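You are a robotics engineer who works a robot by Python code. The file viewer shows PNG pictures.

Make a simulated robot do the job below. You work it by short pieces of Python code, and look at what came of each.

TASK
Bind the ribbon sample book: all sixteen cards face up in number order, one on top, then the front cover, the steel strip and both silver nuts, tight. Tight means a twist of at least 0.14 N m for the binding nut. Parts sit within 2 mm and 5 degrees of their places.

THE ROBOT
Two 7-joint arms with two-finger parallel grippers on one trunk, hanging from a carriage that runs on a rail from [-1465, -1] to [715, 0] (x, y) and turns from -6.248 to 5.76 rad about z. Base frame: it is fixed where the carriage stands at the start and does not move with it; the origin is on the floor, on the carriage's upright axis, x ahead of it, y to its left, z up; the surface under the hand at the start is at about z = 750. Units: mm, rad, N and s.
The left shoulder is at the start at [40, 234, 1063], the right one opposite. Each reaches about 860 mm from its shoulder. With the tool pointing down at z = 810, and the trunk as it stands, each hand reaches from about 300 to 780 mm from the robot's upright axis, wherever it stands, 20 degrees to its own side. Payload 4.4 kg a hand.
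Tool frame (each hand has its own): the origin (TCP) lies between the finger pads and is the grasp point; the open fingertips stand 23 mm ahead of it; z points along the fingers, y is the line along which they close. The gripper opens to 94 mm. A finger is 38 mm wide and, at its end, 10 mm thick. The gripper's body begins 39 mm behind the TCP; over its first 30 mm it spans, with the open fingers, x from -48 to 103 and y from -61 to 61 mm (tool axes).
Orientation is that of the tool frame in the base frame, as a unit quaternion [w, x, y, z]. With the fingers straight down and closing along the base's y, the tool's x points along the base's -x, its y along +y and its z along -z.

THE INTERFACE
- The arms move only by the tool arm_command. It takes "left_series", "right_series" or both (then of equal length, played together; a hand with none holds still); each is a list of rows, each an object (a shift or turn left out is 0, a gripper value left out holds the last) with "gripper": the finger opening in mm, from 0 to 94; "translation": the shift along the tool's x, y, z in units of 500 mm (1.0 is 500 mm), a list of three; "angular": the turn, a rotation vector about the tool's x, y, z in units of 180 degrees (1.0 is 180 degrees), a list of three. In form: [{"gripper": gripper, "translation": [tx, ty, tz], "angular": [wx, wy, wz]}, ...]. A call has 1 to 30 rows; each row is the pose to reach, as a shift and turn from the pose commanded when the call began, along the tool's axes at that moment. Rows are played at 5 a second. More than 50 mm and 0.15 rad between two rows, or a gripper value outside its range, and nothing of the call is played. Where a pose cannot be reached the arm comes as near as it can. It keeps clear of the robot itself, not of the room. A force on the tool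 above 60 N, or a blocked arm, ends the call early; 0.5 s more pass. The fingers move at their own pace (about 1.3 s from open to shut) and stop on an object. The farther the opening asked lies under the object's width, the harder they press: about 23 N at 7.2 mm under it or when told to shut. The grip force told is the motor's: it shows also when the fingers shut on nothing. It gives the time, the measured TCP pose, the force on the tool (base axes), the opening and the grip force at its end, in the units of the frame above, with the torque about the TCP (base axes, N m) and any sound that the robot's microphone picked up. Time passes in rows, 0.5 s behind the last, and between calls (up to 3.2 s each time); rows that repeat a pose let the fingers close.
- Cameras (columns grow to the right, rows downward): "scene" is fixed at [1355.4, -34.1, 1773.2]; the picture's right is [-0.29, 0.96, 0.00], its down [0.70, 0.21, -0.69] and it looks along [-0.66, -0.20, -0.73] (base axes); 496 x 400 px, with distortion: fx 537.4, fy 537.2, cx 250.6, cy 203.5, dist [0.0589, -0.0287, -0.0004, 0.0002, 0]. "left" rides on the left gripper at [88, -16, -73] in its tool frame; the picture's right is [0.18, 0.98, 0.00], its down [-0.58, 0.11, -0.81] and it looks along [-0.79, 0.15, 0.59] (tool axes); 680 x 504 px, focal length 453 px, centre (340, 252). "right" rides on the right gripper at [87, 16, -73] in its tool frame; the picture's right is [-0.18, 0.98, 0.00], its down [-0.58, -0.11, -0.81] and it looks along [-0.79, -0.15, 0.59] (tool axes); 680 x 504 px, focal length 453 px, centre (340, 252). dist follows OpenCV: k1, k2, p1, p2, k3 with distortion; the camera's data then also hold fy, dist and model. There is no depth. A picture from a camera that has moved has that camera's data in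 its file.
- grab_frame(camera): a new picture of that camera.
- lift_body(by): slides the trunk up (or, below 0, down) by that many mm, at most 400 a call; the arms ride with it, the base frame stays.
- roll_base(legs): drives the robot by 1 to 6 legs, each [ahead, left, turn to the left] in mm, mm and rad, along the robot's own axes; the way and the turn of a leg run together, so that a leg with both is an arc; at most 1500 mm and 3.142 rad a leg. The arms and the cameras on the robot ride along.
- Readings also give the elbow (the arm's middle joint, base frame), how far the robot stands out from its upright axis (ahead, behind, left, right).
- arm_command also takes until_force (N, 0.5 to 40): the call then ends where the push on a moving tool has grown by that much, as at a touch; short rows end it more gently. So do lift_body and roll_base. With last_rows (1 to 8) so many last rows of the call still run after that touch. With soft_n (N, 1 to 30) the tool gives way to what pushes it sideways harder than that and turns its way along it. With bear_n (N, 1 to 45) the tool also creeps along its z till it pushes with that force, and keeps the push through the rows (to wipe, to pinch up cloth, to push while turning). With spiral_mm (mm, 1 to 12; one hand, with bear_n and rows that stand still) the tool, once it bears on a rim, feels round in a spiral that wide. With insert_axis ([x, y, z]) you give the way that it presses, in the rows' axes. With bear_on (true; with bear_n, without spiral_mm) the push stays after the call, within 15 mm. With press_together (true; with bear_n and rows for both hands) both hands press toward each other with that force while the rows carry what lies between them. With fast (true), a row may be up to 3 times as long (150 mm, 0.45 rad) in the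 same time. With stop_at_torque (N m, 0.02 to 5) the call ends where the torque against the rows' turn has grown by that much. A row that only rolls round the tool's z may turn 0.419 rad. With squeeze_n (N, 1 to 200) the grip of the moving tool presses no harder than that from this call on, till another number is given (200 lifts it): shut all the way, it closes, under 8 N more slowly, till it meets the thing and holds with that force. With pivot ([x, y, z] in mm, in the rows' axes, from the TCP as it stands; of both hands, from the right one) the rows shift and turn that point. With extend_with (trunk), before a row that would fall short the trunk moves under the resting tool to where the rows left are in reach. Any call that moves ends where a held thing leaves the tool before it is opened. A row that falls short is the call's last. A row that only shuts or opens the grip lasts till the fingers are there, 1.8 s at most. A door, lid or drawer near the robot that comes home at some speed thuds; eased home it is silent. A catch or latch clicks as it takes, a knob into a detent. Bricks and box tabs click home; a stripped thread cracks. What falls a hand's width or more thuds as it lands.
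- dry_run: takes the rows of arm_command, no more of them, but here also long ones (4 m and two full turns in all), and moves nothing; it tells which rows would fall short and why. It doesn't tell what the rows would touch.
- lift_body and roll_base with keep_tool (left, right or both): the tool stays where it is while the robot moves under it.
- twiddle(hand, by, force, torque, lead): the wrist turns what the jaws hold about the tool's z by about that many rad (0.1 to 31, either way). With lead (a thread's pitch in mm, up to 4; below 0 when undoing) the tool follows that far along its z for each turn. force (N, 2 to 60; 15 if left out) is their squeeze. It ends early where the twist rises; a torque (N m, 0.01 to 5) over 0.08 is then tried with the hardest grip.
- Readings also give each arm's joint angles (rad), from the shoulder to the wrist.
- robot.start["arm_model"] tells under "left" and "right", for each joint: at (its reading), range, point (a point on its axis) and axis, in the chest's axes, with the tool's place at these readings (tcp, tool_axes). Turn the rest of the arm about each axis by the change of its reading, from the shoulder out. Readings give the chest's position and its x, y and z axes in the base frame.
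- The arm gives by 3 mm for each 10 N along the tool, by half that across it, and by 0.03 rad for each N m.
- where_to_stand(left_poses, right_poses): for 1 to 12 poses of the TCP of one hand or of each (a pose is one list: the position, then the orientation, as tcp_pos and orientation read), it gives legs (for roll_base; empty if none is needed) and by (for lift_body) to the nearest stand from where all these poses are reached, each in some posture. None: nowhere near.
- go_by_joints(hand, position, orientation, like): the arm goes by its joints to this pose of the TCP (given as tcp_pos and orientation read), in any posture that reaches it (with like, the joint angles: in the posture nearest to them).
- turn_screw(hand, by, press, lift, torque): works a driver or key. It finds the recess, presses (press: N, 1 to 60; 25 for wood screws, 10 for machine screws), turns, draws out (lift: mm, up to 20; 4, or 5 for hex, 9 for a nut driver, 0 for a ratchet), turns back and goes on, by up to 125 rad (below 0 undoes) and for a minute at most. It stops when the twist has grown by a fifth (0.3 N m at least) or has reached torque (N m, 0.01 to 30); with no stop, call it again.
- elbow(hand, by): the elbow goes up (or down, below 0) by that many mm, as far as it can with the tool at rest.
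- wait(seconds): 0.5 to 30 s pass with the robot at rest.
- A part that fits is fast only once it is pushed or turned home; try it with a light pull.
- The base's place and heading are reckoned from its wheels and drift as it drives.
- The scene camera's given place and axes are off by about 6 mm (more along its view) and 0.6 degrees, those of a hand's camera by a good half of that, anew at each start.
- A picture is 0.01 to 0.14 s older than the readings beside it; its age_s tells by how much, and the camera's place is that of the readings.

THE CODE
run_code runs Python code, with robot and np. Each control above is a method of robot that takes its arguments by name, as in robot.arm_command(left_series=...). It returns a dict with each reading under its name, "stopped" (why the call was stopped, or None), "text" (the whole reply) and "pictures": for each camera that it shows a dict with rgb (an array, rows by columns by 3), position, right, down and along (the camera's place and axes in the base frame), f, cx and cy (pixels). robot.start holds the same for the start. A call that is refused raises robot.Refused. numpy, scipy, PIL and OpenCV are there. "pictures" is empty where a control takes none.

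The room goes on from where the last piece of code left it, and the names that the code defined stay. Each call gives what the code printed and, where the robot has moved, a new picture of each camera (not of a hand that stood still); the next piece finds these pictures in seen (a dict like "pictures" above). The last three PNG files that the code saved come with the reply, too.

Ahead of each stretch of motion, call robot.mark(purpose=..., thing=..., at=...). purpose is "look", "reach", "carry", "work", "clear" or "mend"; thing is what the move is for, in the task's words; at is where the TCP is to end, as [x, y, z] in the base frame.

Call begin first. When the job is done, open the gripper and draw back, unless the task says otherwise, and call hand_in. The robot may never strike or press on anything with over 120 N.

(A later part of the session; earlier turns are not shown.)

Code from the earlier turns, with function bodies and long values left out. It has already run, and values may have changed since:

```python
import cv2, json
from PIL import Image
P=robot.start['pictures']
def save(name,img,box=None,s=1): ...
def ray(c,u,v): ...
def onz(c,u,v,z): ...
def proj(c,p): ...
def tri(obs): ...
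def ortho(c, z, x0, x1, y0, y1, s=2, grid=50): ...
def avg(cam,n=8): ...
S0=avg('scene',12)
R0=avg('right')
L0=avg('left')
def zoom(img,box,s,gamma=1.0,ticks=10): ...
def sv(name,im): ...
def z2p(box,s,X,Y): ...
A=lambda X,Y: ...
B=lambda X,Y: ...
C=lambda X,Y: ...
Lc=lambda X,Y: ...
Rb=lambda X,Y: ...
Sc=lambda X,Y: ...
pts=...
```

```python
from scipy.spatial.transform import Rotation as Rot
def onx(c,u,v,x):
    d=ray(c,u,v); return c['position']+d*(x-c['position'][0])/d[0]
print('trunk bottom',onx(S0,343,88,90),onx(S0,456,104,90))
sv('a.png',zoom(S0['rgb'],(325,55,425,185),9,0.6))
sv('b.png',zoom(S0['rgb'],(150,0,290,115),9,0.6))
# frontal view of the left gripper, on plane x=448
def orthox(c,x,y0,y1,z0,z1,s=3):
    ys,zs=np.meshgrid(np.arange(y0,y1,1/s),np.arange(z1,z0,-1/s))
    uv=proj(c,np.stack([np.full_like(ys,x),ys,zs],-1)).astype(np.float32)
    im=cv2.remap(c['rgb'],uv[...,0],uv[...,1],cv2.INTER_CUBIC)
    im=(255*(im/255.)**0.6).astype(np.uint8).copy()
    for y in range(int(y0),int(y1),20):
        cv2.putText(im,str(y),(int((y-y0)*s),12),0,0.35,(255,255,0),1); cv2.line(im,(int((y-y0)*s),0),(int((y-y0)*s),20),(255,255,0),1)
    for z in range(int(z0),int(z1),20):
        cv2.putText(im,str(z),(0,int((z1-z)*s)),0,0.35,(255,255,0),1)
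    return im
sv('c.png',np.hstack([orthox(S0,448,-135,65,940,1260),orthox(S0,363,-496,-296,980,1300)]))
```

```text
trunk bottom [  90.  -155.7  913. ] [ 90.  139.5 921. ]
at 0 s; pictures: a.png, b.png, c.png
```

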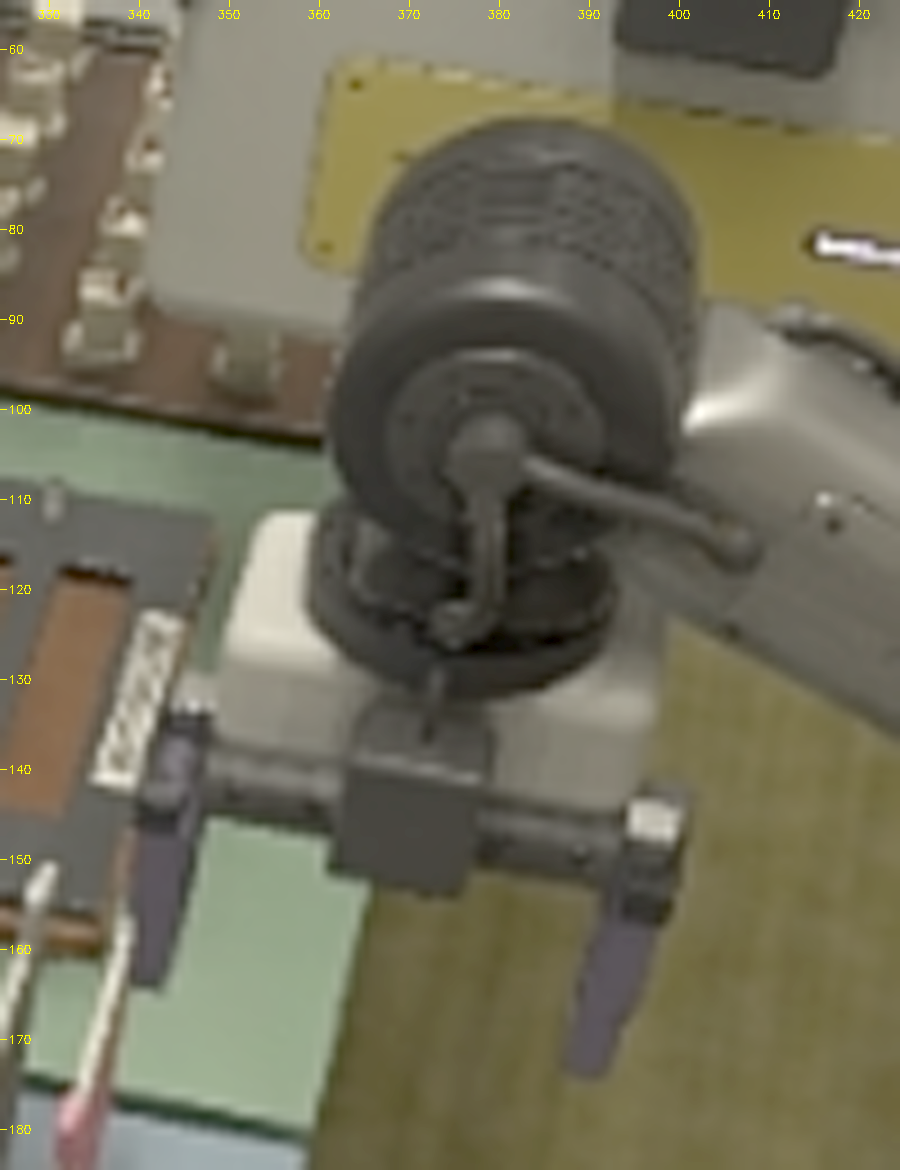

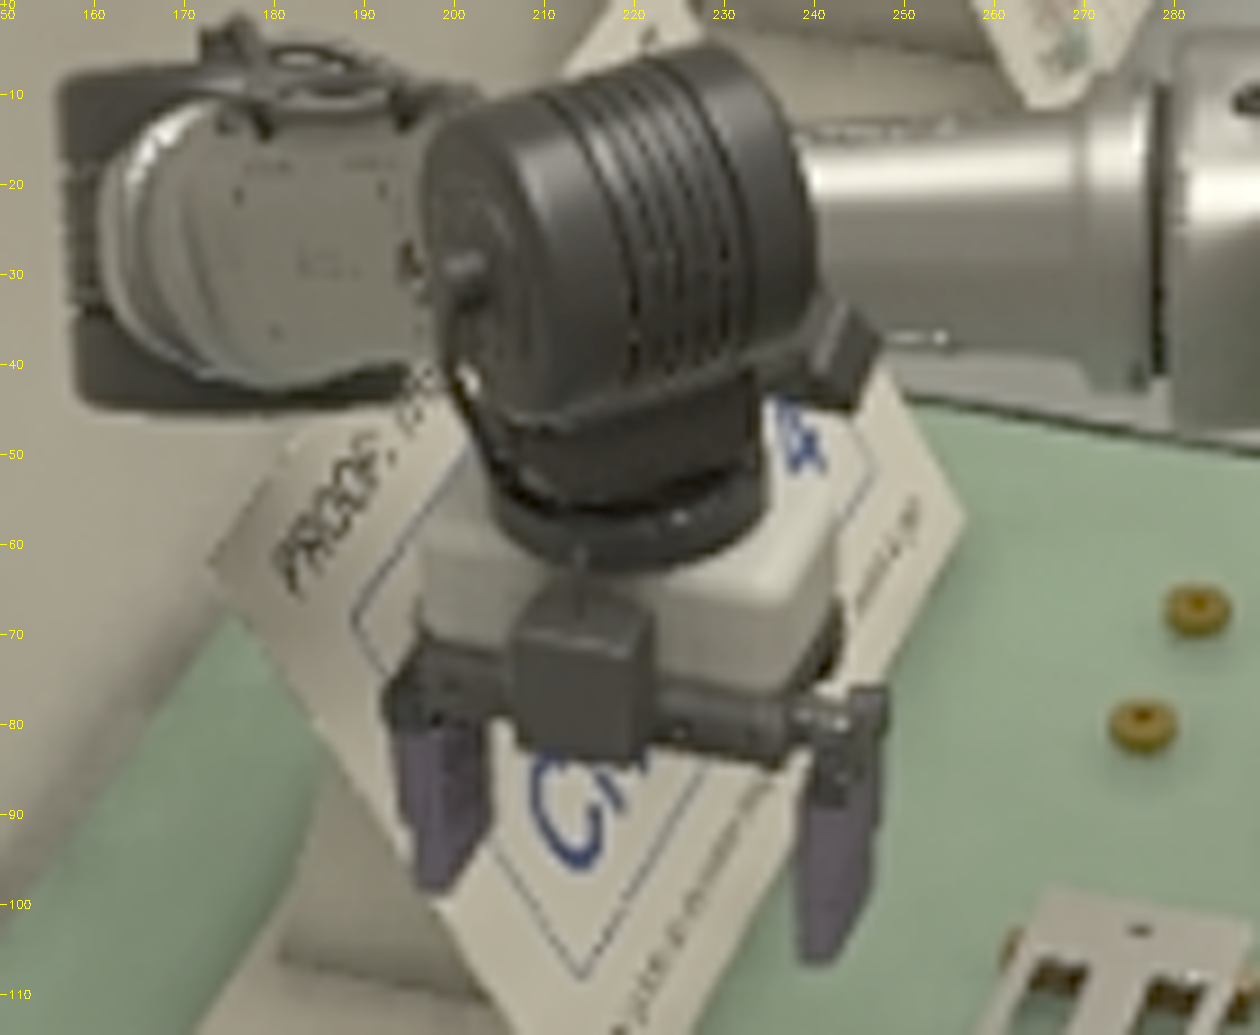

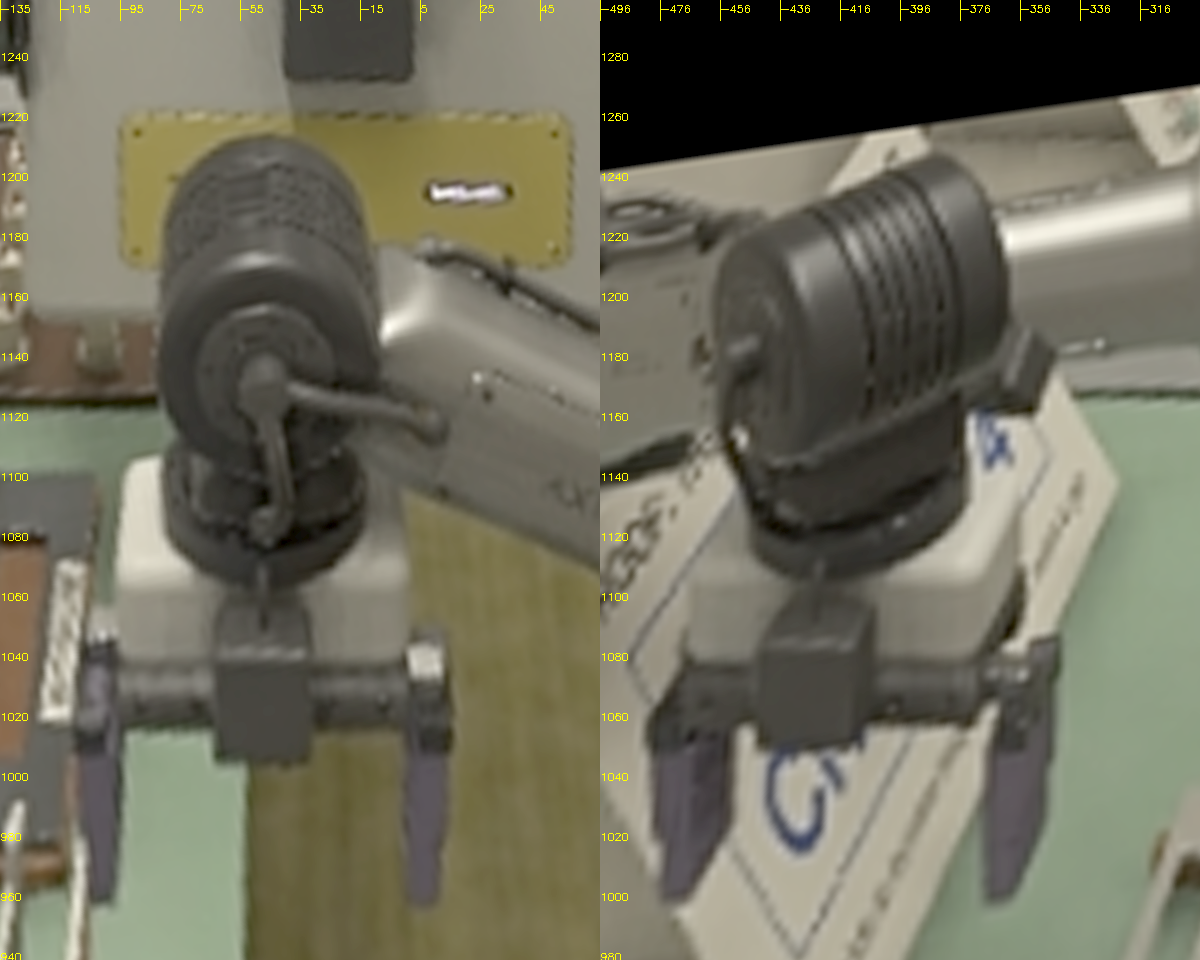

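```python
from scipy.optimize import least_squares
AM=robot.start['arm_model']
def fk(hand,q,chest=np.zeros(3),full=False):
    m=AM[hand];R=np.eye(3);t=np.zeros(3);pts=[]
    for a,p,q0,qi in zip(m['axis'],m['point'],m['at'],q):
        a=np.array(a);a=a/np.linalg.norm(a);p=np.array(p)
        pts.append(R@p+t+chest)
        Ri=Rot.from_rotvec(a*(qi-q0)).as_matrix()
        t=t+R@(p-Ri@p);R=R@Ri
    P_=R@np.array(m['tcp'])+t+chest;RT=R@np.array(m['tool_axes']).T
    return (P_,RT,np.array(pts)) if full else (P_,RT)
def ik(hand,p,R,q0,chest,w=0.5,mid=0.0):
    rg=np.array(AM[hand]['range']);q0=np.clip(q0,rg[:,0]+1e-3,rg[:,1]-1e-3)
    def f(q):
        a,b=fk(hand,q,chest)
        return np.r_[a-p,200*Rot.from_matrix(b@R.T).as_rotvec(),w*(q-q0),mid*((q-rg.mean(1))/(rg[:,1]-rg[:,0])*2)**3]
    r=least_squares(f,q0,bounds=(rg[:,0],rg[:,1]))
    return r.x,np.linalg.norm(r.fun[:6])
def Rm(ax,deg): return Rot.from_rotvec(np.radians(deg)*np.array({'x':[1,0,0],'y':[0,1,0],'z':[0,0,1]}[ax],float)).as_matrix()
RD=np.diag([-1.,1,-1])
np.set_printoptions(precision=2,suppress=True,linewidth=170)
for X,H in [(100,1200),(200,1250),(200,1330),(300,1330),(100,1280)]:
    ch=np.array([X,0,H*1.]);print('stand',X,H)
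    q=np.array(robot.start['right_joint angles'])
    for nm,p,R in [('pickA',(380,-500,865),RD),('pickB',(380,-105,865),RD),('lift',(380,-300,1000),RD),('mid',(560,-280,960),Rm('x',45)@RD),('place',(690,-228,825),Rm('y',7)@Rm('x',90)@RD)]:
        q,e=ik('right',np.array(p,float),R,q,ch,0.3,3);pts=fk('right',q,ch,True)[2]
        print(' ',nm,q,round(e,1),'elbow',pts[3].round(),'wrist',pts[5].round())
```

```text
stand 100 1200
  pickA [ 0.33  1.71 -1.02  2.12  1.29 -0.93  0.56] 0.0 elbow [ 147. -609. 1229.] wrist [ 380. -500. 1027.]
  pickB [ 1.17  0.61 -1.81  2.37  1.01 -1.5   1.82] 0.1 elbow [ 435. -425. 1066.] wrist [ 380. -105. 1027.]
  lift [ 1.5   1.35 -1.66  2.51  1.5  -1.5   1.16] 21.8 elbow [ 251. -593. 1190.] wrist [ 407. -307. 1159.]
  mid [ 0.73  1.12 -0.86  1.87  1.91 -1.16  0.49] 0.0 elbow [ 279. -561. 1076.] wrist [ 560. -395. 1075.]
  place [ 0.68  0.35 -0.36  0.65  2.06 -1.64 -0.16] 0.1 elbow [ 387. -352.  942.] wrist [ 690. -390.  825.]
stand 200 1250
  pickA [ 0.16  1.79 -1.23  2.21  0.95 -0.61  0.8 ] 0.0 elbow [ 242. -606. 1304.] wrist [ 380. -500. 1027.]
  pickB [ 0.84  0.59 -1.85  2.47  0.66 -1.66  1.93] 0.1 elbow [ 478. -417. 1024.] wrist [ 380. -105. 1027.]
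  lift [ 1.32  1.48 -1.81  2.51  1.41 -1.33  1.03] 81.1 elbow [ 300. -605. 1227.] wrist [ 468. -341. 1129.]
  mid [ 0.36  1.29 -0.75  2.12  1.85 -0.94  0.45] 0.0 elbow [ 305. -588. 1142.] wrist [ 560. -395. 1075.]
  place [ 0.34  0.44 -0.33  1.05  2.11 -1.53 -0.15] 0.0 elbow [ 383. -386.  937.] wrist [ 690. -390.  825.]
stand 200 1330
  pickA [ 0.06  1.59 -1.2   2.02  0.83 -0.6   0.85] 0.0 elbow [ 253. -609. 1308.] wrist [ 380. -500. 1027.]
  pickB [ 0.49  0.63 -1.64  2.26  0.45 -1.59  1.64] 0.0 elbow [ 390. -431. 1047.] wrist [ 380. -105. 1027.]
  lift [ 0.92  1.4  -1.75  2.51  0.93 -1.21  1.23] 44.0 elbow [ 312. -598. 1268.] wrist [ 421. -319. 1135.]
  mid [ 0.21  1.15 -0.72  1.98  1.75 -0.93  0.33] 0.0 elbow [ 299. -568. 1168.] wrist [ 560. -395. 1075.]
  place [ 0.5   0.31 -0.34  0.5   2.01 -1.69 -0.47] 0.1 elbow [ 439. -339. 1029.] wrist [ 690. -390.  825.]
stand 300 1330
  pickA [-0.06  1.66 -1.39  2.1   0.27 -0.45  1.34] 0.0 elbow [ 346. -610. 1333.] wrist [ 380. -500. 1027.]
  pickB [-0.05  0.62 -1.37  2.35  0.06 -1.73  1.42] 0.1 elbow [ 329. -427. 1008.] wrist [ 380. -105. 1027.]
  lift [ 0.57  1.57 -1.81  2.51  0.6  -0.83  1.21] 86.3 elbow [ 350. -609. 1301.] wrist [ 419. -364. 1095.]
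  mid [ 0.14  1.4  -0.94  2.21  1.76 -0.6   0.29] 0.0 elbow [ 370. -599. 1245.] wrist [ 560. -395. 1075.]
  place [ 0.12  0.45 -0.33  1.08  2.12 -1.52 -0.34] 0.0 elbow [ 410. -389.  995.] wrist [ 690. -390.  825.]
stand 100 1280
  pickA [ 0.25  1.54 -1.05  1.98  1.15 -0.87  0.58] 0.0 elbow [ 164. -608. 1248.] wrist [ 380. -500. 1027.]
  pickB [ 0.89  0.63 -1.71  2.21  0.8  -1.5   1.66] 0.0 elbow [ 387. -429. 1073.] wrist [ 380. -105. 1027.]
  lift [ 1.03  1.33 -1.48  2.51  1.15 -1.42  1.21] 3.4 elbow [ 244. -591. 1221.] wrist [ 384. -301. 1161.]
  mid [ 0.56  1.03 -0.8   1.77  1.81 -1.13  0.37] 0.0 elbow [ 271. -543. 1111.] wrist [ 560. -395. 1075.]
  place [ 0.79  0.23 -0.15  0.18  1.76 -1.7  -0.47] 21.6 elbow [ 422. -316. 1046.] wrist [ 669. -386.  843.]
at 0 s; pictures: none, as the robot has not moved
```

```python
print('table corners',onz(S0,3,308,750),onz(S0,129,136,750),onz(S0,312,394,750),onz(S0,359,181,750))
def segdist_box(a,b,lo,hi):
    t=np.linspace(0,1,40)[:,None];p=a+(b-a)*t
    return np.min(np.linalg.norm(np.maximum(0,np.maximum(lo-p,p-hi)),axis=1))
RLO=np.array([290,-500,750.]);RHI=np.array([528,-98,875.])
def family(hand,p,R,ch,n=25,seed=0):
    rng=np.random.default_rng(seed);rg=np.array(AM[hand]['range']);out=[]
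    for i in range(n):
        q0=np.array([0.3,0.8,-0.9,1.5,1.2,-1.2,0.5])+rng.normal(0,.6,7)
        q,e=ik(hand,np.array(p,float),R,q0,ch,0.05)
        if e<1: out.append((q,fk(hand,q,ch,True)[2]))
    return sorted(out,key=lambda o:o[0][2])
for X,H in [(260,1330),(320,1330),(320,1380)]:
    ch=np.array([X,0,H*1.]);print('stand',X,H)
    for nm,p,R in [('place',(700,-220,822),Rm('y',5)@Rm('x',90)@RD),('pickB',(400,-105,865),RD)]:
        F=family('right',p,R,ch,16)
        for q,pts in F[::3]:
            print(' ',nm,q,'elbow',pts[3].round(),'clear',round(segdist_box(pts[3],pts[5],RLO,RHI)))
```

```text
table corners [ 892.37 -742.01  750.  ] [ 276.26 -739.39  750.  ] [886.88 -52.03 750.  ] [267.11 -58.63 750.  ]
stand 260 1330
  place [ 0.4   0.53 -0.84  0.86  2.52 -1.42 -0.55] elbow [ 449. -405. 1030.] clear 69
  place [ 0.35  0.49 -0.68  0.86  2.38 -1.46 -0.5 ] elbow [ 440. -394. 1020.] clear 62
  place [ 0.31  0.43 -0.48  0.86  2.2  -1.53 -0.44] elbow [ 431. -378. 1008.] clear 55
  place [ 0.27  0.33 -0.21  0.86  1.95 -1.64 -0.38] elbow [ 424. -349.  994.] clear 46
  place [ 0.26  0.26 -0.03  0.86  1.78 -1.72 -0.36] elbow [ 423. -328.  987.] clear 43
  pickB [ 0.58  0.61 -1.86  2.31  0.4  -1.58  1.83] elbow [ 471. -423. 1054.] clear 152
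  pickB [ 0.35  0.64 -1.61  2.31  0.33 -1.65  1.63] elbow [ 409. -432. 1030.] clear 152
  pickB [ 0.1   0.62 -1.33  2.31  0.24 -1.72  1.41] elbow [ 340. -426. 1009.] clear 134
  pickB [-0.16  0.53 -1.04  2.31  0.11 -1.77  1.14] elbow [ 261. -399.  995.] clear 123
  pickB [-0.34  0.41 -0.85  2.31  0.   -1.78  0.92] elbow [ 203. -363.  991.] clear 130
  pickB [-0.47  0.28 -0.69  2.31 -0.1  -1.77  0.71] elbow [ 156. -320.  994.] clear 136
stand 320 1330
  place [ 0.57  0.75 -1.53  1.11 -0.03  1.21  2.27] elbow [ 521. -466. 1082.] clear 112
  place [ 0.18  0.6  -0.68  1.11  2.42 -1.36 -0.5 ] elbow [ 443. -428. 1019.] clear 63
  place [ 0.12  0.5  -0.45  1.11  2.22 -1.45 -0.42] elbow [ 427. -403. 1001.] clear 50
  place [ 0.09  0.43 -0.3   1.11  2.09 -1.52 -0.37] elbow [ 419. -383.  990.] clear 43
  place [ 0.06  0.29 -0.03  1.11  1.84 -1.68 -0.3 ] elbow [ 413. -340.  973.] clear 33
  pickB [ 0.43  0.6  -1.89  2.35  0.24 -1.66  1.86] elbow [ 487. -420. 1029.] clear 152
  pickB [ 0.22  0.63 -1.66  2.35  0.16 -1.7   1.67] elbow [ 426. -431. 1016.] clear 141
  pickB [-0.06  0.62 -1.37  2.35  0.06 -1.73  1.42] elbow [ 348. -427. 1008.] clear 133
  pickB [-0.31  0.55 -1.1   2.35 -0.05 -1.73  1.16] elbow [ 271. -405. 1007.] clear 133
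  pickB [-0.52  0.42 -0.86  2.35 -0.15 -1.7   0.91] elbow [ 202. -365. 1015.] clear 145
  pickB [-0.64  0.31 -0.73  2.35 -0.22 -1.67  0.73] elbow [ 161. -328. 1025.] clear 151
stand 320 1380
  place [ 0.29  0.51 -0.83  0.8   2.51 -1.45 -0.68] elbow [ 479. -396. 1062.] clear 91
  place [ 0.25  0.47 -0.68  0.8   2.37 -1.49 -0.64] elbow [ 470. -386. 1054.] clear 85
  place [ 0.21  0.41 -0.49  0.8   2.2  -1.55 -0.59] elbow [ 461. -372. 1045.] clear 79
  place [ 0.17  0.31 -0.19  0.8   1.92 -1.66 -0.53] elbow [ 453. -343. 1032.] clear 71
  place [ 0.17  0.25 -0.02  0.8   1.76 -1.73 -0.51] elbow [ 451. -325. 1027.] clear 69
  pickB [ 0.36  0.6  -1.85  2.19  0.19 -1.53  1.8 ] elbow [ 467. -422. 1072.] clear 152
  pickB [ 0.18  0.63 -1.64  2.19  0.13 -1.55  1.63] elbow [ 414. -430. 1064.] clear 152
  pickB [-0.07  0.62 -1.36  2.19  0.05 -1.57  1.4 ] elbow [ 343. -426. 1057.] clear 152
  pickB [-0.34  0.53 -1.05  2.19 -0.05 -1.57  1.13] elbow [ 262. -400. 1057.] clear 152
  pickB [-0.53  0.4  -0.83  2.19 -0.14 -1.55  0.89] elbow [ 200. -361. 1064.] clear 152
  pickB [-0.66  0.28 -0.67  2.19 -0.21 -1.52  0.7 ] elbow [ 157. -318. 1075.] clear 152
at 0 s; pictures: none, as the robot has not moved
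```

```python
import pickle,os
def q2R(q): return Rot.from_quat([q[1],q[2],q[3],q[0]]).as_matrix()
def R2q(R):
    x,y,z,w=Rot.from_matrix(R).as_quat(); return [float(w),float(x),float(y),float(z)]
ST={'r':robot.start}; CMD={}; LOG=[]
def pose(h,r=None):
    r=r or ST['r']; return np.array(r[h+'_tcp_pos'],float),q2R(r[h+'_orientation'])
def sync(hs=('left','right')):
    for h in hs: CMD[h]=pose(h)
def rep(r,hs=('left','right')):
    ST['r']=r
    print('t',r.get('clock'),'stopped:',r['stopped'])
    for h in hs:
        print(' ',h,'p',np.array(r[h+'_tcp_pos']),'F',np.array(r[h+'_wrist_force']),'T',np.array(r[h+'_wrist_torque']),'w',r[h+'_gripper_width'],'gf',r[h+'_gripper_force'],'elb',np.array(r[h+'_elbow']).round(),'q',np.array(r[h+'_joint angles']))
    for l in r['text'].split('\n'):
        if not any(l.startswith(k) for k in ('left_','right_','clock','trunk travel','robot x','stands out','chest')): print('  >',l)
SHOT={}
def shot(name,cam,n=4):
    c=avg(cam,n)
    if cam!='scene': c['tcp']=pose(cam)
    c['cam']=cam; SHOT[name]=c; return c
for nm,c,cam in (('S0',S0,'scene'),('R0',R0,'right'),('L0',L0,'left')):
    c['cam']=cam; SHOT[nm]=c
    if cam!='scene': c['tcp']=pose(cam)
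robot.mark(purpose='reach',thing='ribbon cards in the rack',at=[693,-396,1040])
r=robot.lift_body(by=326,keep_tool='both');rep(r)
r=robot.roll_base(legs=[[330,0,0]]);rep(r);print(r['text'])
sync()
```

```text
t 5.5 stopped: None
  left p [447.8 -35.  998.5] F [ 0.9  0.3 -0.2] T [0.   0.04 0.  ] w 93.8 gf 0.1 elb [ 356.  278. 1189.] q [ 1.    0.2  -1.49  1.58  1.01 -1.54  1.37]
  right p [ 362.7 -396.  1039.3] F [-0.1  0.5  0. ] T [-0.03  0.01  0.01] w 93.9 gf 0.0 elb [ 125. -593. 1309.] q [ 0.75  1.34 -1.23  2.09  1.17 -1.27  0.78]
t 8.0 stopped: None
  left p [ 786.   -33.4 1000.3] F [-0.3  0.1  0.2] T [ 0.04 -0.03  0.03] w 93.8 gf 0.0 elb [ 692.  280. 1188.] q [ 1.    0.2  -1.49  1.58  1.01 -1.54  1.37]
  right p [ 703.2 -392.8 1038.8] F [-0.3  0.   1. ] T [-0.05  0.01 -0.01] w 93.9 gf 0.2 elb [ 464. -589. 1312.] q [ 0.75  1.34 -1.23  2.1   1.18 -1.27  0.78]
clock: 8.0
left_tcp_pos: [786.0, -33.4, 1000.3]
left_orientation: [0.0, -0.004, 1.0, 0.0]
left_wrist_force: [-0.3, 0.1, 0.2]
left_wrist_torque: [0.04, -0.03, 0.03]
left_gripper_width: 93.8
left_gripper_force: 0.0
left_joint angles: [1.002, 0.199, -1.487, 1.581, 1.012, -1.541, 1.367]
left_elbow: [691.7, 280.3, 1187.8]
right_tcp_pos: [703.2, -392.8, 1038.8]
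right_orientation: [-0.001, -0.004, 1.0, -0.001]
right_wrist_force: [-0.3, 0.0, 1.0]
right_wrist_torque: [-0.05, 0.01, -0.01]
right_gripper_width: 93.9
right_gripper_force: 0.2
right_joint angles: [0.747, 1.34, -1.227, 2.096, 1.175, -1.267, 0.784]
right_elbow: [464.4, -588.9, 1312.3]
trunk travel left (down, up): [-524.0, 246.0]
robot x, y, heading: [336.4, -3.0, 0.006]
stands out: [496.0, 94.0, 340.0, 666.0]
chest position: [337.7, -0.0, 1388.0]
chest axes: [[1.0, 0.0064, 0.0002], [-0.0064, 1.0, 0.0], [-0.0002, 0.0, 1.0]]
at 8 s; pictures: scene, right, left
```

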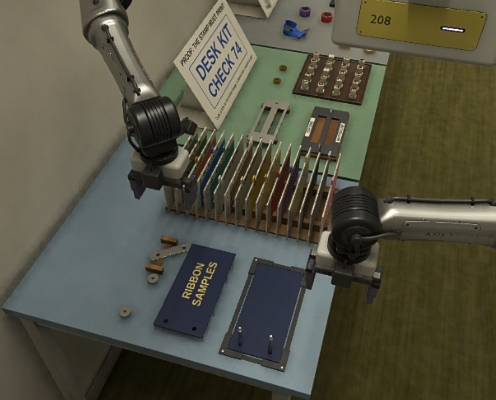

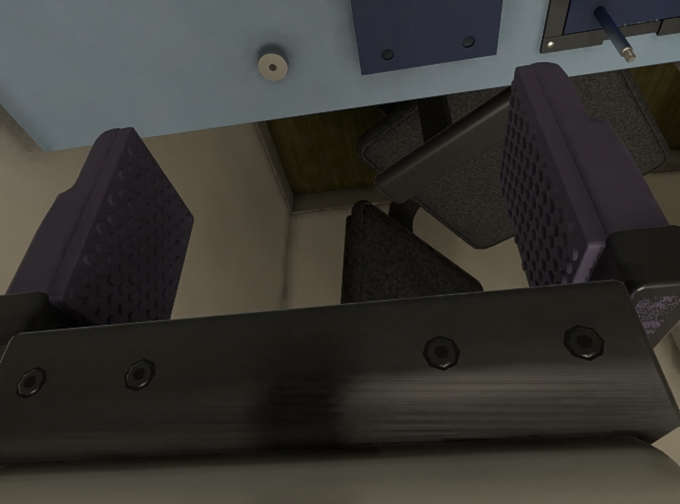

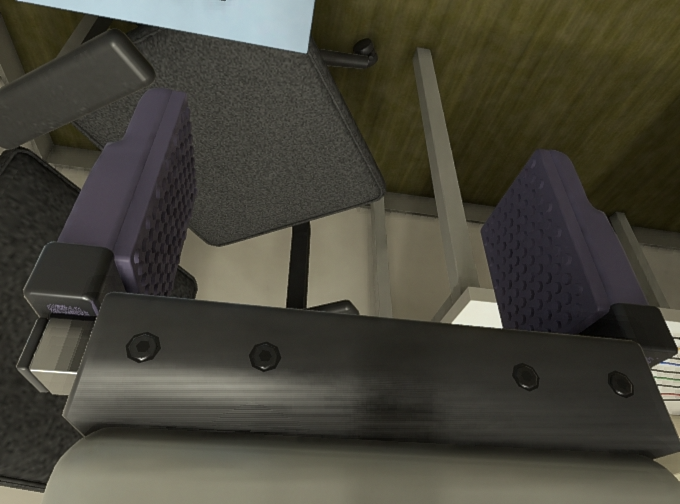

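```python
shot('S1','scene',6);shot('R1','right');shot('L1','left')
from scipy.spatial.transform import Slerp
from scipy.interpolate import PchipInterpolator
GR={'left':94.,'right':94.}
def lin(a,b,n,ease=True):
    (p0,R0_),(p1,R1_)=a,b
    rv=Rot.from_matrix(R1_@R0_.T).as_rotvec();out=[]
    for i in range(1,n+1):
        s=i/n
        if ease: s=0.5*s+0.5*(3*s*s-2*s**3)
        out.append((np.array(p0)+(np.array(p1,float)-p0)*s,Rot.from_rotvec(rv*s).as_matrix()@R0_))
    return out
def spline(way,vmax=42,wmax=0.125,n=None):
    # smooth way through poses, eased at both ends
    Rb=way[0][1]
    Y=np.array([np.r_[p,Rot.from_matrix(R@Rb.T).as_rotvec()] for p,R in way])
    d=np.maximum(np.linalg.norm(np.diff(Y[:,:3],axis=0),axis=1)/vmax,np.linalg.norm(np.diff(Y[:,3:],axis=0),axis=1)/wmax)+1e-6
    f=PchipInterpolator(np.r_[0,np.cumsum(d)],Y)
    Z=f(np.linspace(0,d.sum(),600))
    dd=np.maximum(np.linalg.norm(np.diff(Z[:,:3],axis=0),axis=1)/vmax,np.linalg.norm(np.diff(Z[:,3:],axis=0),axis=1)/wmax)+1e-9
    L=np.r_[0,np.cumsum(dd)]
    if n is None: n=max(2,int(np.ceil(L[-1]+1.5)))
    v=np.ones(n)
    if n>=4: v[0]=v[-1]=0.4; v[1]=v[-2]=0.85
    s=np.cumsum(v)/v.sum()*L[-1]
    out=[]
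    for si in s:
        z=np.array([np.interp(si,L,Z[:,k]) for k in range(6)])
        out.append((z[:3],Rot.from_rotvec(z[3:]).as_matrix()@Rb))
    return out
def rows(h,poses,grip=None):
    p0,R0_=CMD[h];out=[]
    for i,(p,R) in enumerate(poses):
        d={'translation':(R0_.T@(np.array(p)-p0)/500).tolist(),'angular':(Rot.from_matrix(R0_.T@R).as_rotvec()/np.pi).tolist()}
        if grip is not None:
            g=grip[i] if np.ndim(grip) else grip
            if g is not None: d['gripper']=float(g)
        out.append(d)
    return out
def move(left=None,right=None,lg=None,rg=None,dry=False,quiet=False,**kw):
    a={}
    if left is not None: a['left_series']=rows('left',left,lg)
    if right is not None: a['right_series']=rows('right',right,rg)
    if dry:
        r=robot.dry_run(**a);print(r['text']);return r
    r=robot.arm_command(**a,**kw);ST['r']=r
    hs=[h for h,x in (('left',left),('right',right)) if x is not None]
    if not quiet or r['stopped']: rep(r,hs)
    for h,x in (('left',left),('right',right)):
        if x is not None:
            if r['stopped'] or any(k in kw for k in('bear_n','soft_n')): CMD[h]=pose(h)
            else:
                CMD[h]=(np.array(x[-1][0],float),x[-1][1])
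                p,R=pose(h)
                if not quiet: print('  err',h,p-CMD[h][0],np.degrees(Rot.from_matrix(R@CMD[h][1].T).as_rotvec()))
    return r
# nominal camera mounts in the tool frame
MT={}
for cam,nm in(('left','L0'),('right','R0')):
    c=SHOT[nm];p,R=c['tcp'];MT[cam]=(R.T@(c['position']-p),R.T@np.array([c['right'],c['down'],c['along']]).T);print(cam,MT[cam])
def camat(cam,p,R):
    t,M=MT[cam];W=R@M
    return dict(position=p+R@t,right=W[:,0],down=W[:,1],along=W[:,2],f=452.7,cx=340.,cy=252.)
posts=np.array([[830,-205,825],[830,-140,825.]])
RV=Rm('x',-45)@Rm('z',90)@RD
for Cc in [(815,-135,1065)]:
    pv=np.array(Cc)-RV@MT['left'][0];c=camat('left',pv,RV)
    print(pv,proj(c,posts),proj(c,posts-[0,0,72]),proj(c,np.array([[845,-227,825],[845,-117,825],[615,-227,825],[615,-117,825.]])))
ch=np.array([337.7,0,1388.])
q=np.array(ST['r']['left_joint angles'])
for p,R in lin(CMD['left'],(pv,RV),6):
    q,e=ik('left',p,R,q,ch);print(q,round(e,1),fk('left',q,ch,True)[2][[3,5]].round().ravel())
move(left=spline([CMD['left'],(pv,RV)]),dry=True)
sv('a.png',zoom(SHOT['R1']['rgb'],(530,0,680,80),9,0.7))
```

```text
left (array([ 87.7, -15.3, -72.2]), array([[ 0.18, -0.58, -0.79],
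       [ 0.98,  0.11,  0.15],
       [ 0.  , -0.81,  0.59]]))
right (array([ 87.77,  15.08, -71.7 ]), array([[-0.18, -0.58, -0.79],
       [ 0.98, -0.11, -0.15],
       [ 0.  , -0.81,  0.59]]))
[ 799.7  -124.04  951.93] [[265.41  31.34]
 [251.69 164.61]] [[268.9   66.68]
 [258.28 167.81]] [[238.89 -22.49]
 [217.57 205.63]
 [659.58  60.38]
 [616.33 254.51]]
[ 0.95  0.19 -1.42  1.53  1.05 -1.5   1.48] 0.0 [ 685.  275. 1176.  798.  -31. 1156.]
[ 0.89  0.18 -1.33  1.47  1.1  -1.43  1.64] 0.0 [ 672.  270. 1157.  812.  -26. 1143.]
[ 0.8   0.16 -1.23  1.42  1.12 -1.33  1.83] 0.0 [ 654.  265. 1135.  819.  -18. 1124.]
[ 0.71  0.14 -1.13  1.39  1.12 -1.21  2.04] 0.0 [ 632.  259. 1113.  817.  -11. 1102.]
[ 0.63  0.12 -1.06  1.37  1.09 -1.09  2.22] 0.0 [ 610.  251. 1093.  809.   -8. 1081.]
[ 0.57  0.09 -1.01  1.36  1.04 -1.    2.36] 0.0 [ 593.  244. 1080.  800.   -9. 1066.]
every row is in reach
at 8 s; pictures: scene, a.png
```

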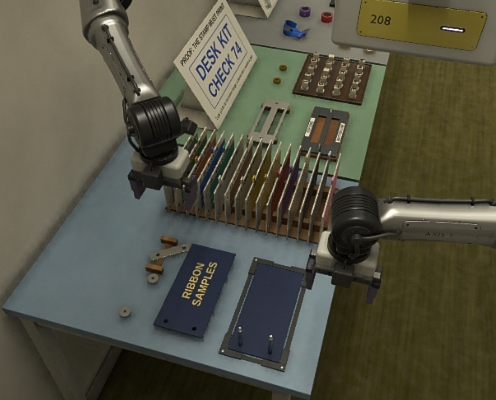

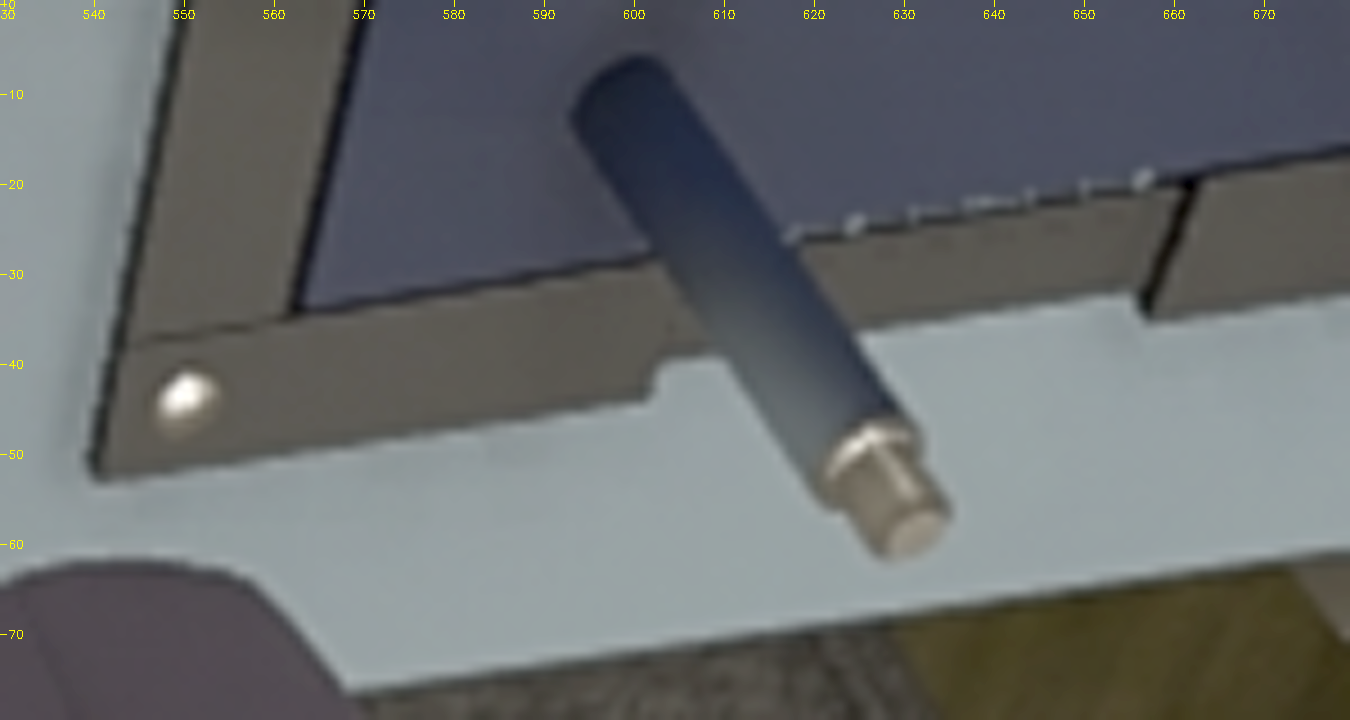

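```python
RV=Rm('x',-52)@Rm('z',90)@RD
pv=np.array((826,-132,1058))-RV@MT['left'][0];c=camat('left',pv,RV)
print(pv,proj(c,posts),proj(c,np.array([[845,-227,825],[845,-117,825],[615,-227,825],[615,-117,825.]])))
Lp=spline([CMD['left'],(pv,RV)])
Rp=spline([CMD['right'],(np.array([545,-310,1005.]),RD)],n=len(Lp))
robot.mark(purpose='look',thing='binding posts (left camera), on the way to card 16',at=pv.round().tolist())
r=move(left=Lp,right=Rp)
shot('L2','left',6);shot('R2','right');shot('S2','scene')
```

```text
[ 810.7  -134.9   944.44] [[281.84  89.49]
 [267.5  217.78]] [[256.61  40.35]
 [232.42 259.62]
 [661.8  112.36]
 [637.02 302.42]]
t 11.6 stopped: None
  left p [ 810.2 -134.3  946.4] F [-0.2 -0.6  0.3] T [ 0.01 -0.01  0.01] w 93.8 gf 0.0 elb [ 586.  230. 1074.] q [ 0.55  0.05 -0.95  1.26  1.17 -0.93  2.18]
  right p [ 544.6 -312.5 1006.4] F [ 0.7  0.6 -0.3] T [ 0.    0.   -0.03] w 93.9 gf 0.1 elb [ 437. -592. 1291.] q [ 0.46  1.36 -1.38  2.5   0.69 -1.25  1.27]
  > left joints allow a turn about the tool's z of: [5.236, -0.873]
  > right joints allow a turn about the tool's z of: [1.745, -4.363]
  err left [-0.5   0.6   1.96] [-0.01 -0.25 -0.15]
  err right [-0.4 -2.5  1.4] [-0.11  0.11 -0.11]
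at 12 s; pictures: scene, right, left
```

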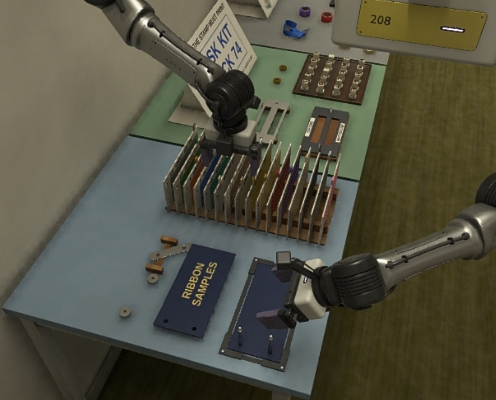

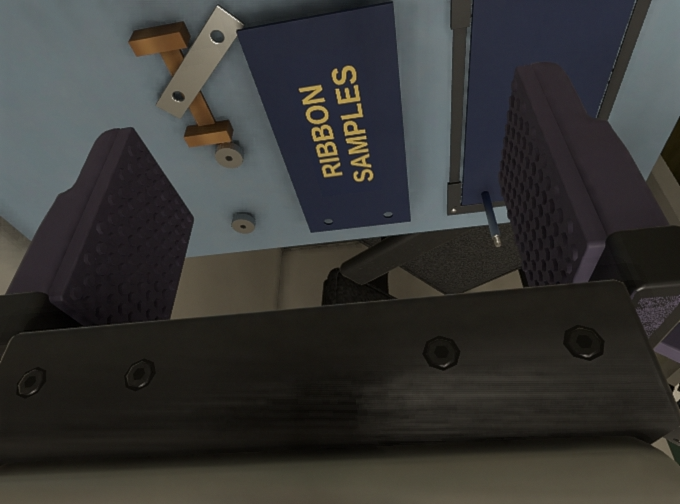

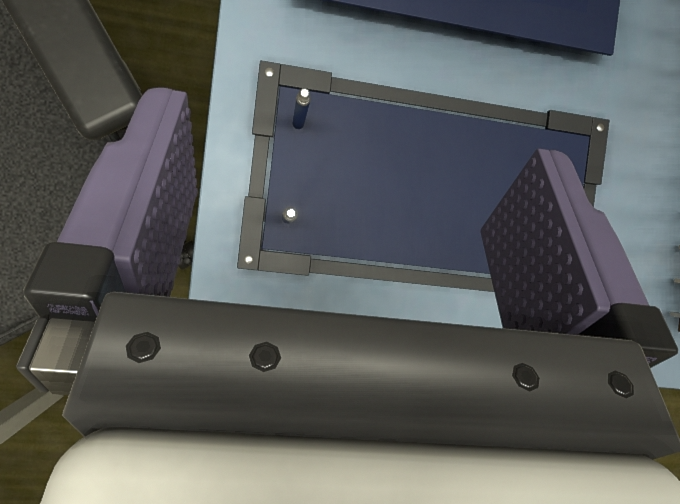

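```python
sv('a.png',zoom(SHOT['L2']['rgb'],(225,50,385,280),6,0.8))
sv('b.png',zoom(SHOT['R2']['rgb'],(120,0,520,260),3.6,0.7,20))
sv('c.png',zoom(SHOT['R1']['rgb'],(240,0,520,100),5,0.7))
```

```text
at 12 s; pictures: a.png, b.png, c.png
```

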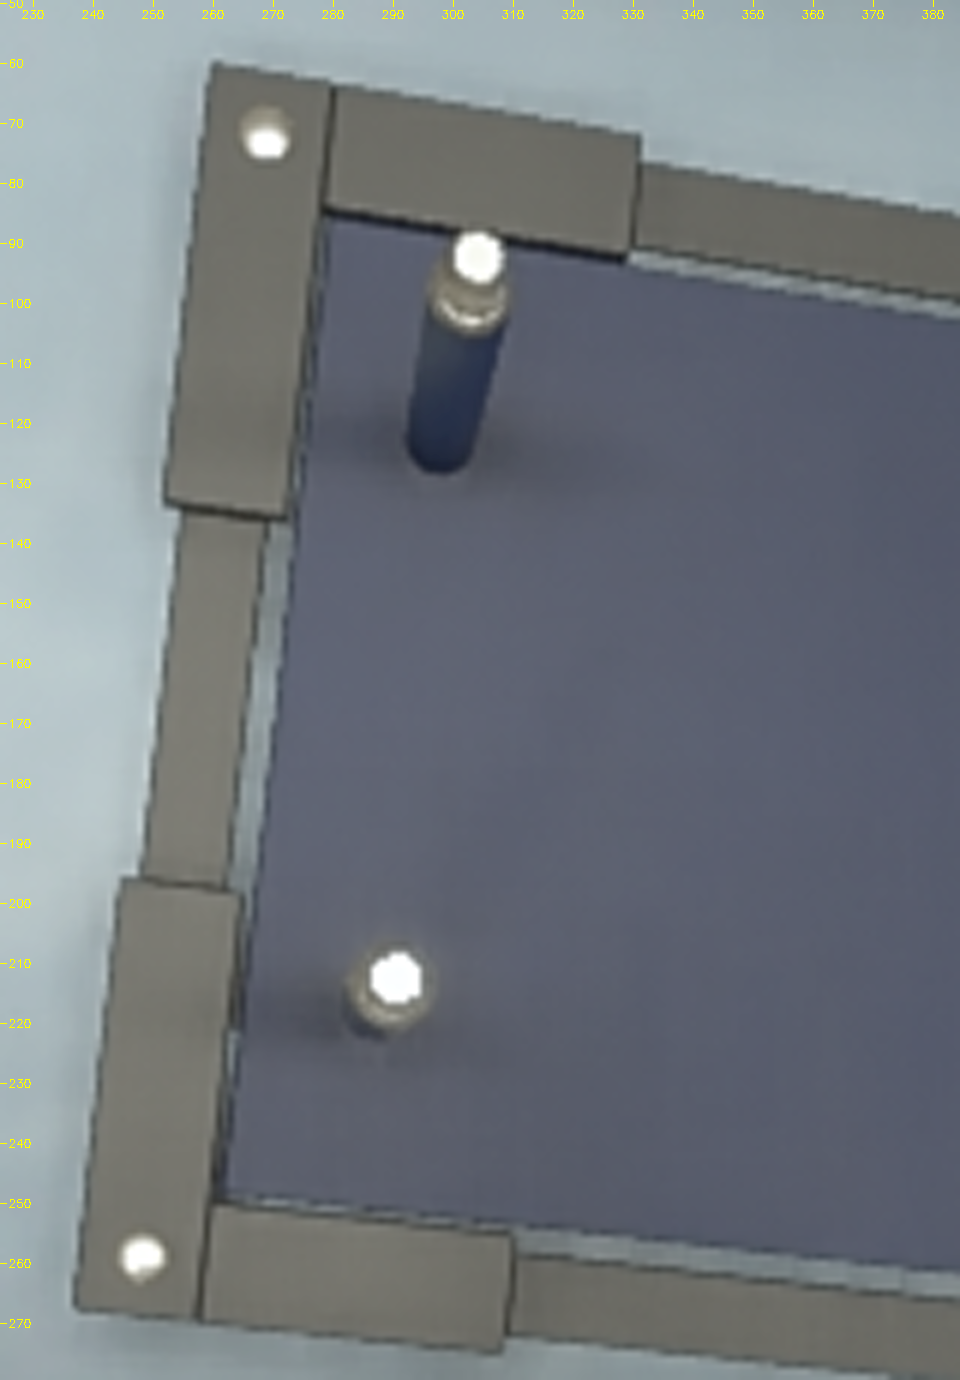

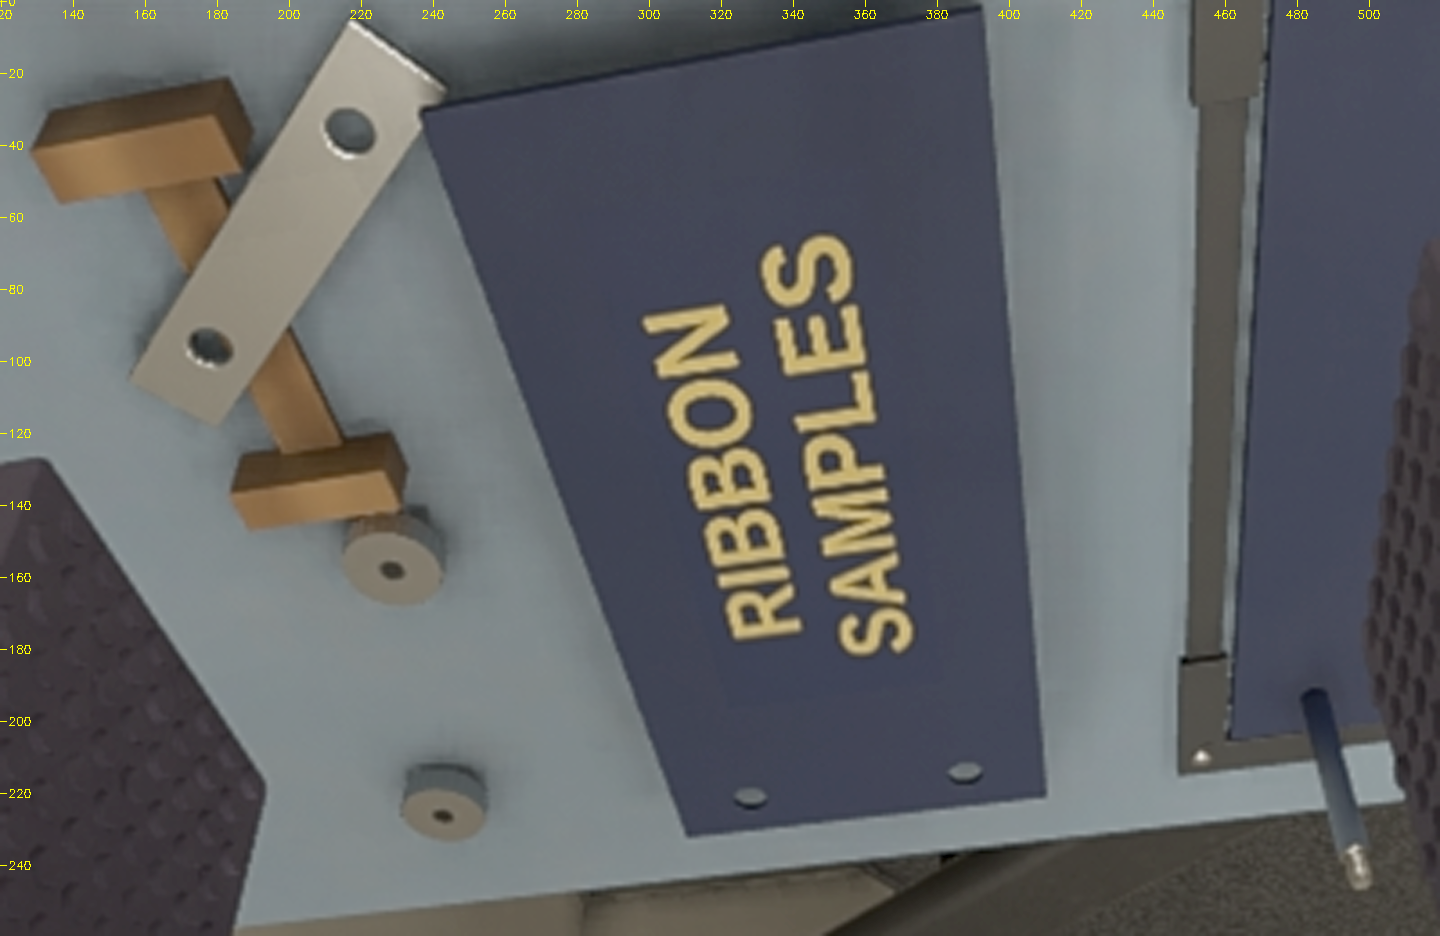

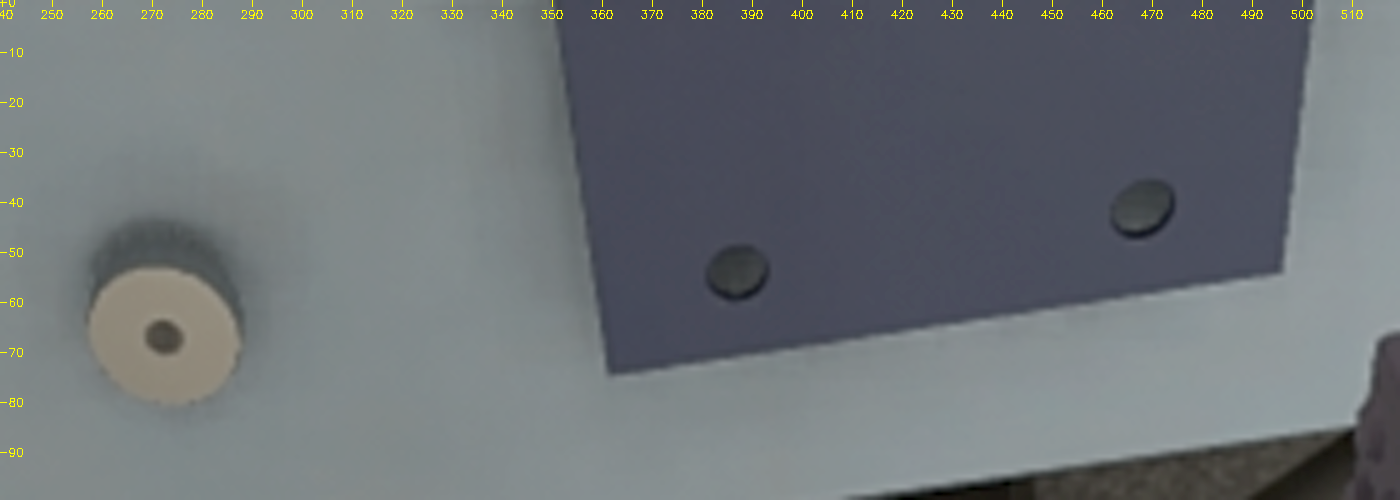

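```python
for nm in ['L0','L1','L2','R0','R1','R2']:
    c=SHOT[nm];p,R=c['tcp'];W=np.array([c['right'],c['down'],c['along']]).T
    print(nm,R.T@(c['position']-p),np.degrees(Rot.from_matrix((R.T@W)@MT[c['cam']][1].T).as_rotvec()))
for i in range(3):
    r=robot.grab_frame(camera='left');c=r['pictures']['left'];print(c['position'],c['along']*1000,[k for k in r.keys()] if i==0 else '')
sv('a.png',zoom(SHOT['L2']['rgb'],(0,70,680,420),2.2,0.6,20))
sv('b.png',zoom(SHOT['R2']['rgb'],(0,50,680,420),2.2,0.55,20))
sv('c.png',zoom(SHOT['L2']['rgb'],(470,0,680,330),4,0.7,10))
```

```text
L0 [ 87.7 -15.3 -72.2] [-0.  0.  0.]
L1 [ 88.62 -14.49 -72.3 ] [-0.    0.    0.14]
L2 [ 84.59 -15.98 -71.58] [-0.06  0.02 -0.06]
R0 [ 87.77  15.08 -71.7 ] [-0.  0. -0.]
R1 [ 87.23  14.15 -72.45] [-0.1  -0.24 -0.02]
R2 [ 87.37  15.58 -71.46] [-0.03 -0.06 -0.15]
[ 825.7 -130.  1057.2] [-145.4   21.9 -989.1] ['stopped', 'text', 'taken', 'pictures']
[ 825.7 -130.  1057.2] [-145.4   21.9 -989.1] 
[ 825.7 -130.  1057.2] [-145.4   21.9 -989.1]
at 12 s; pictures: a.png, b.png, c.png
```

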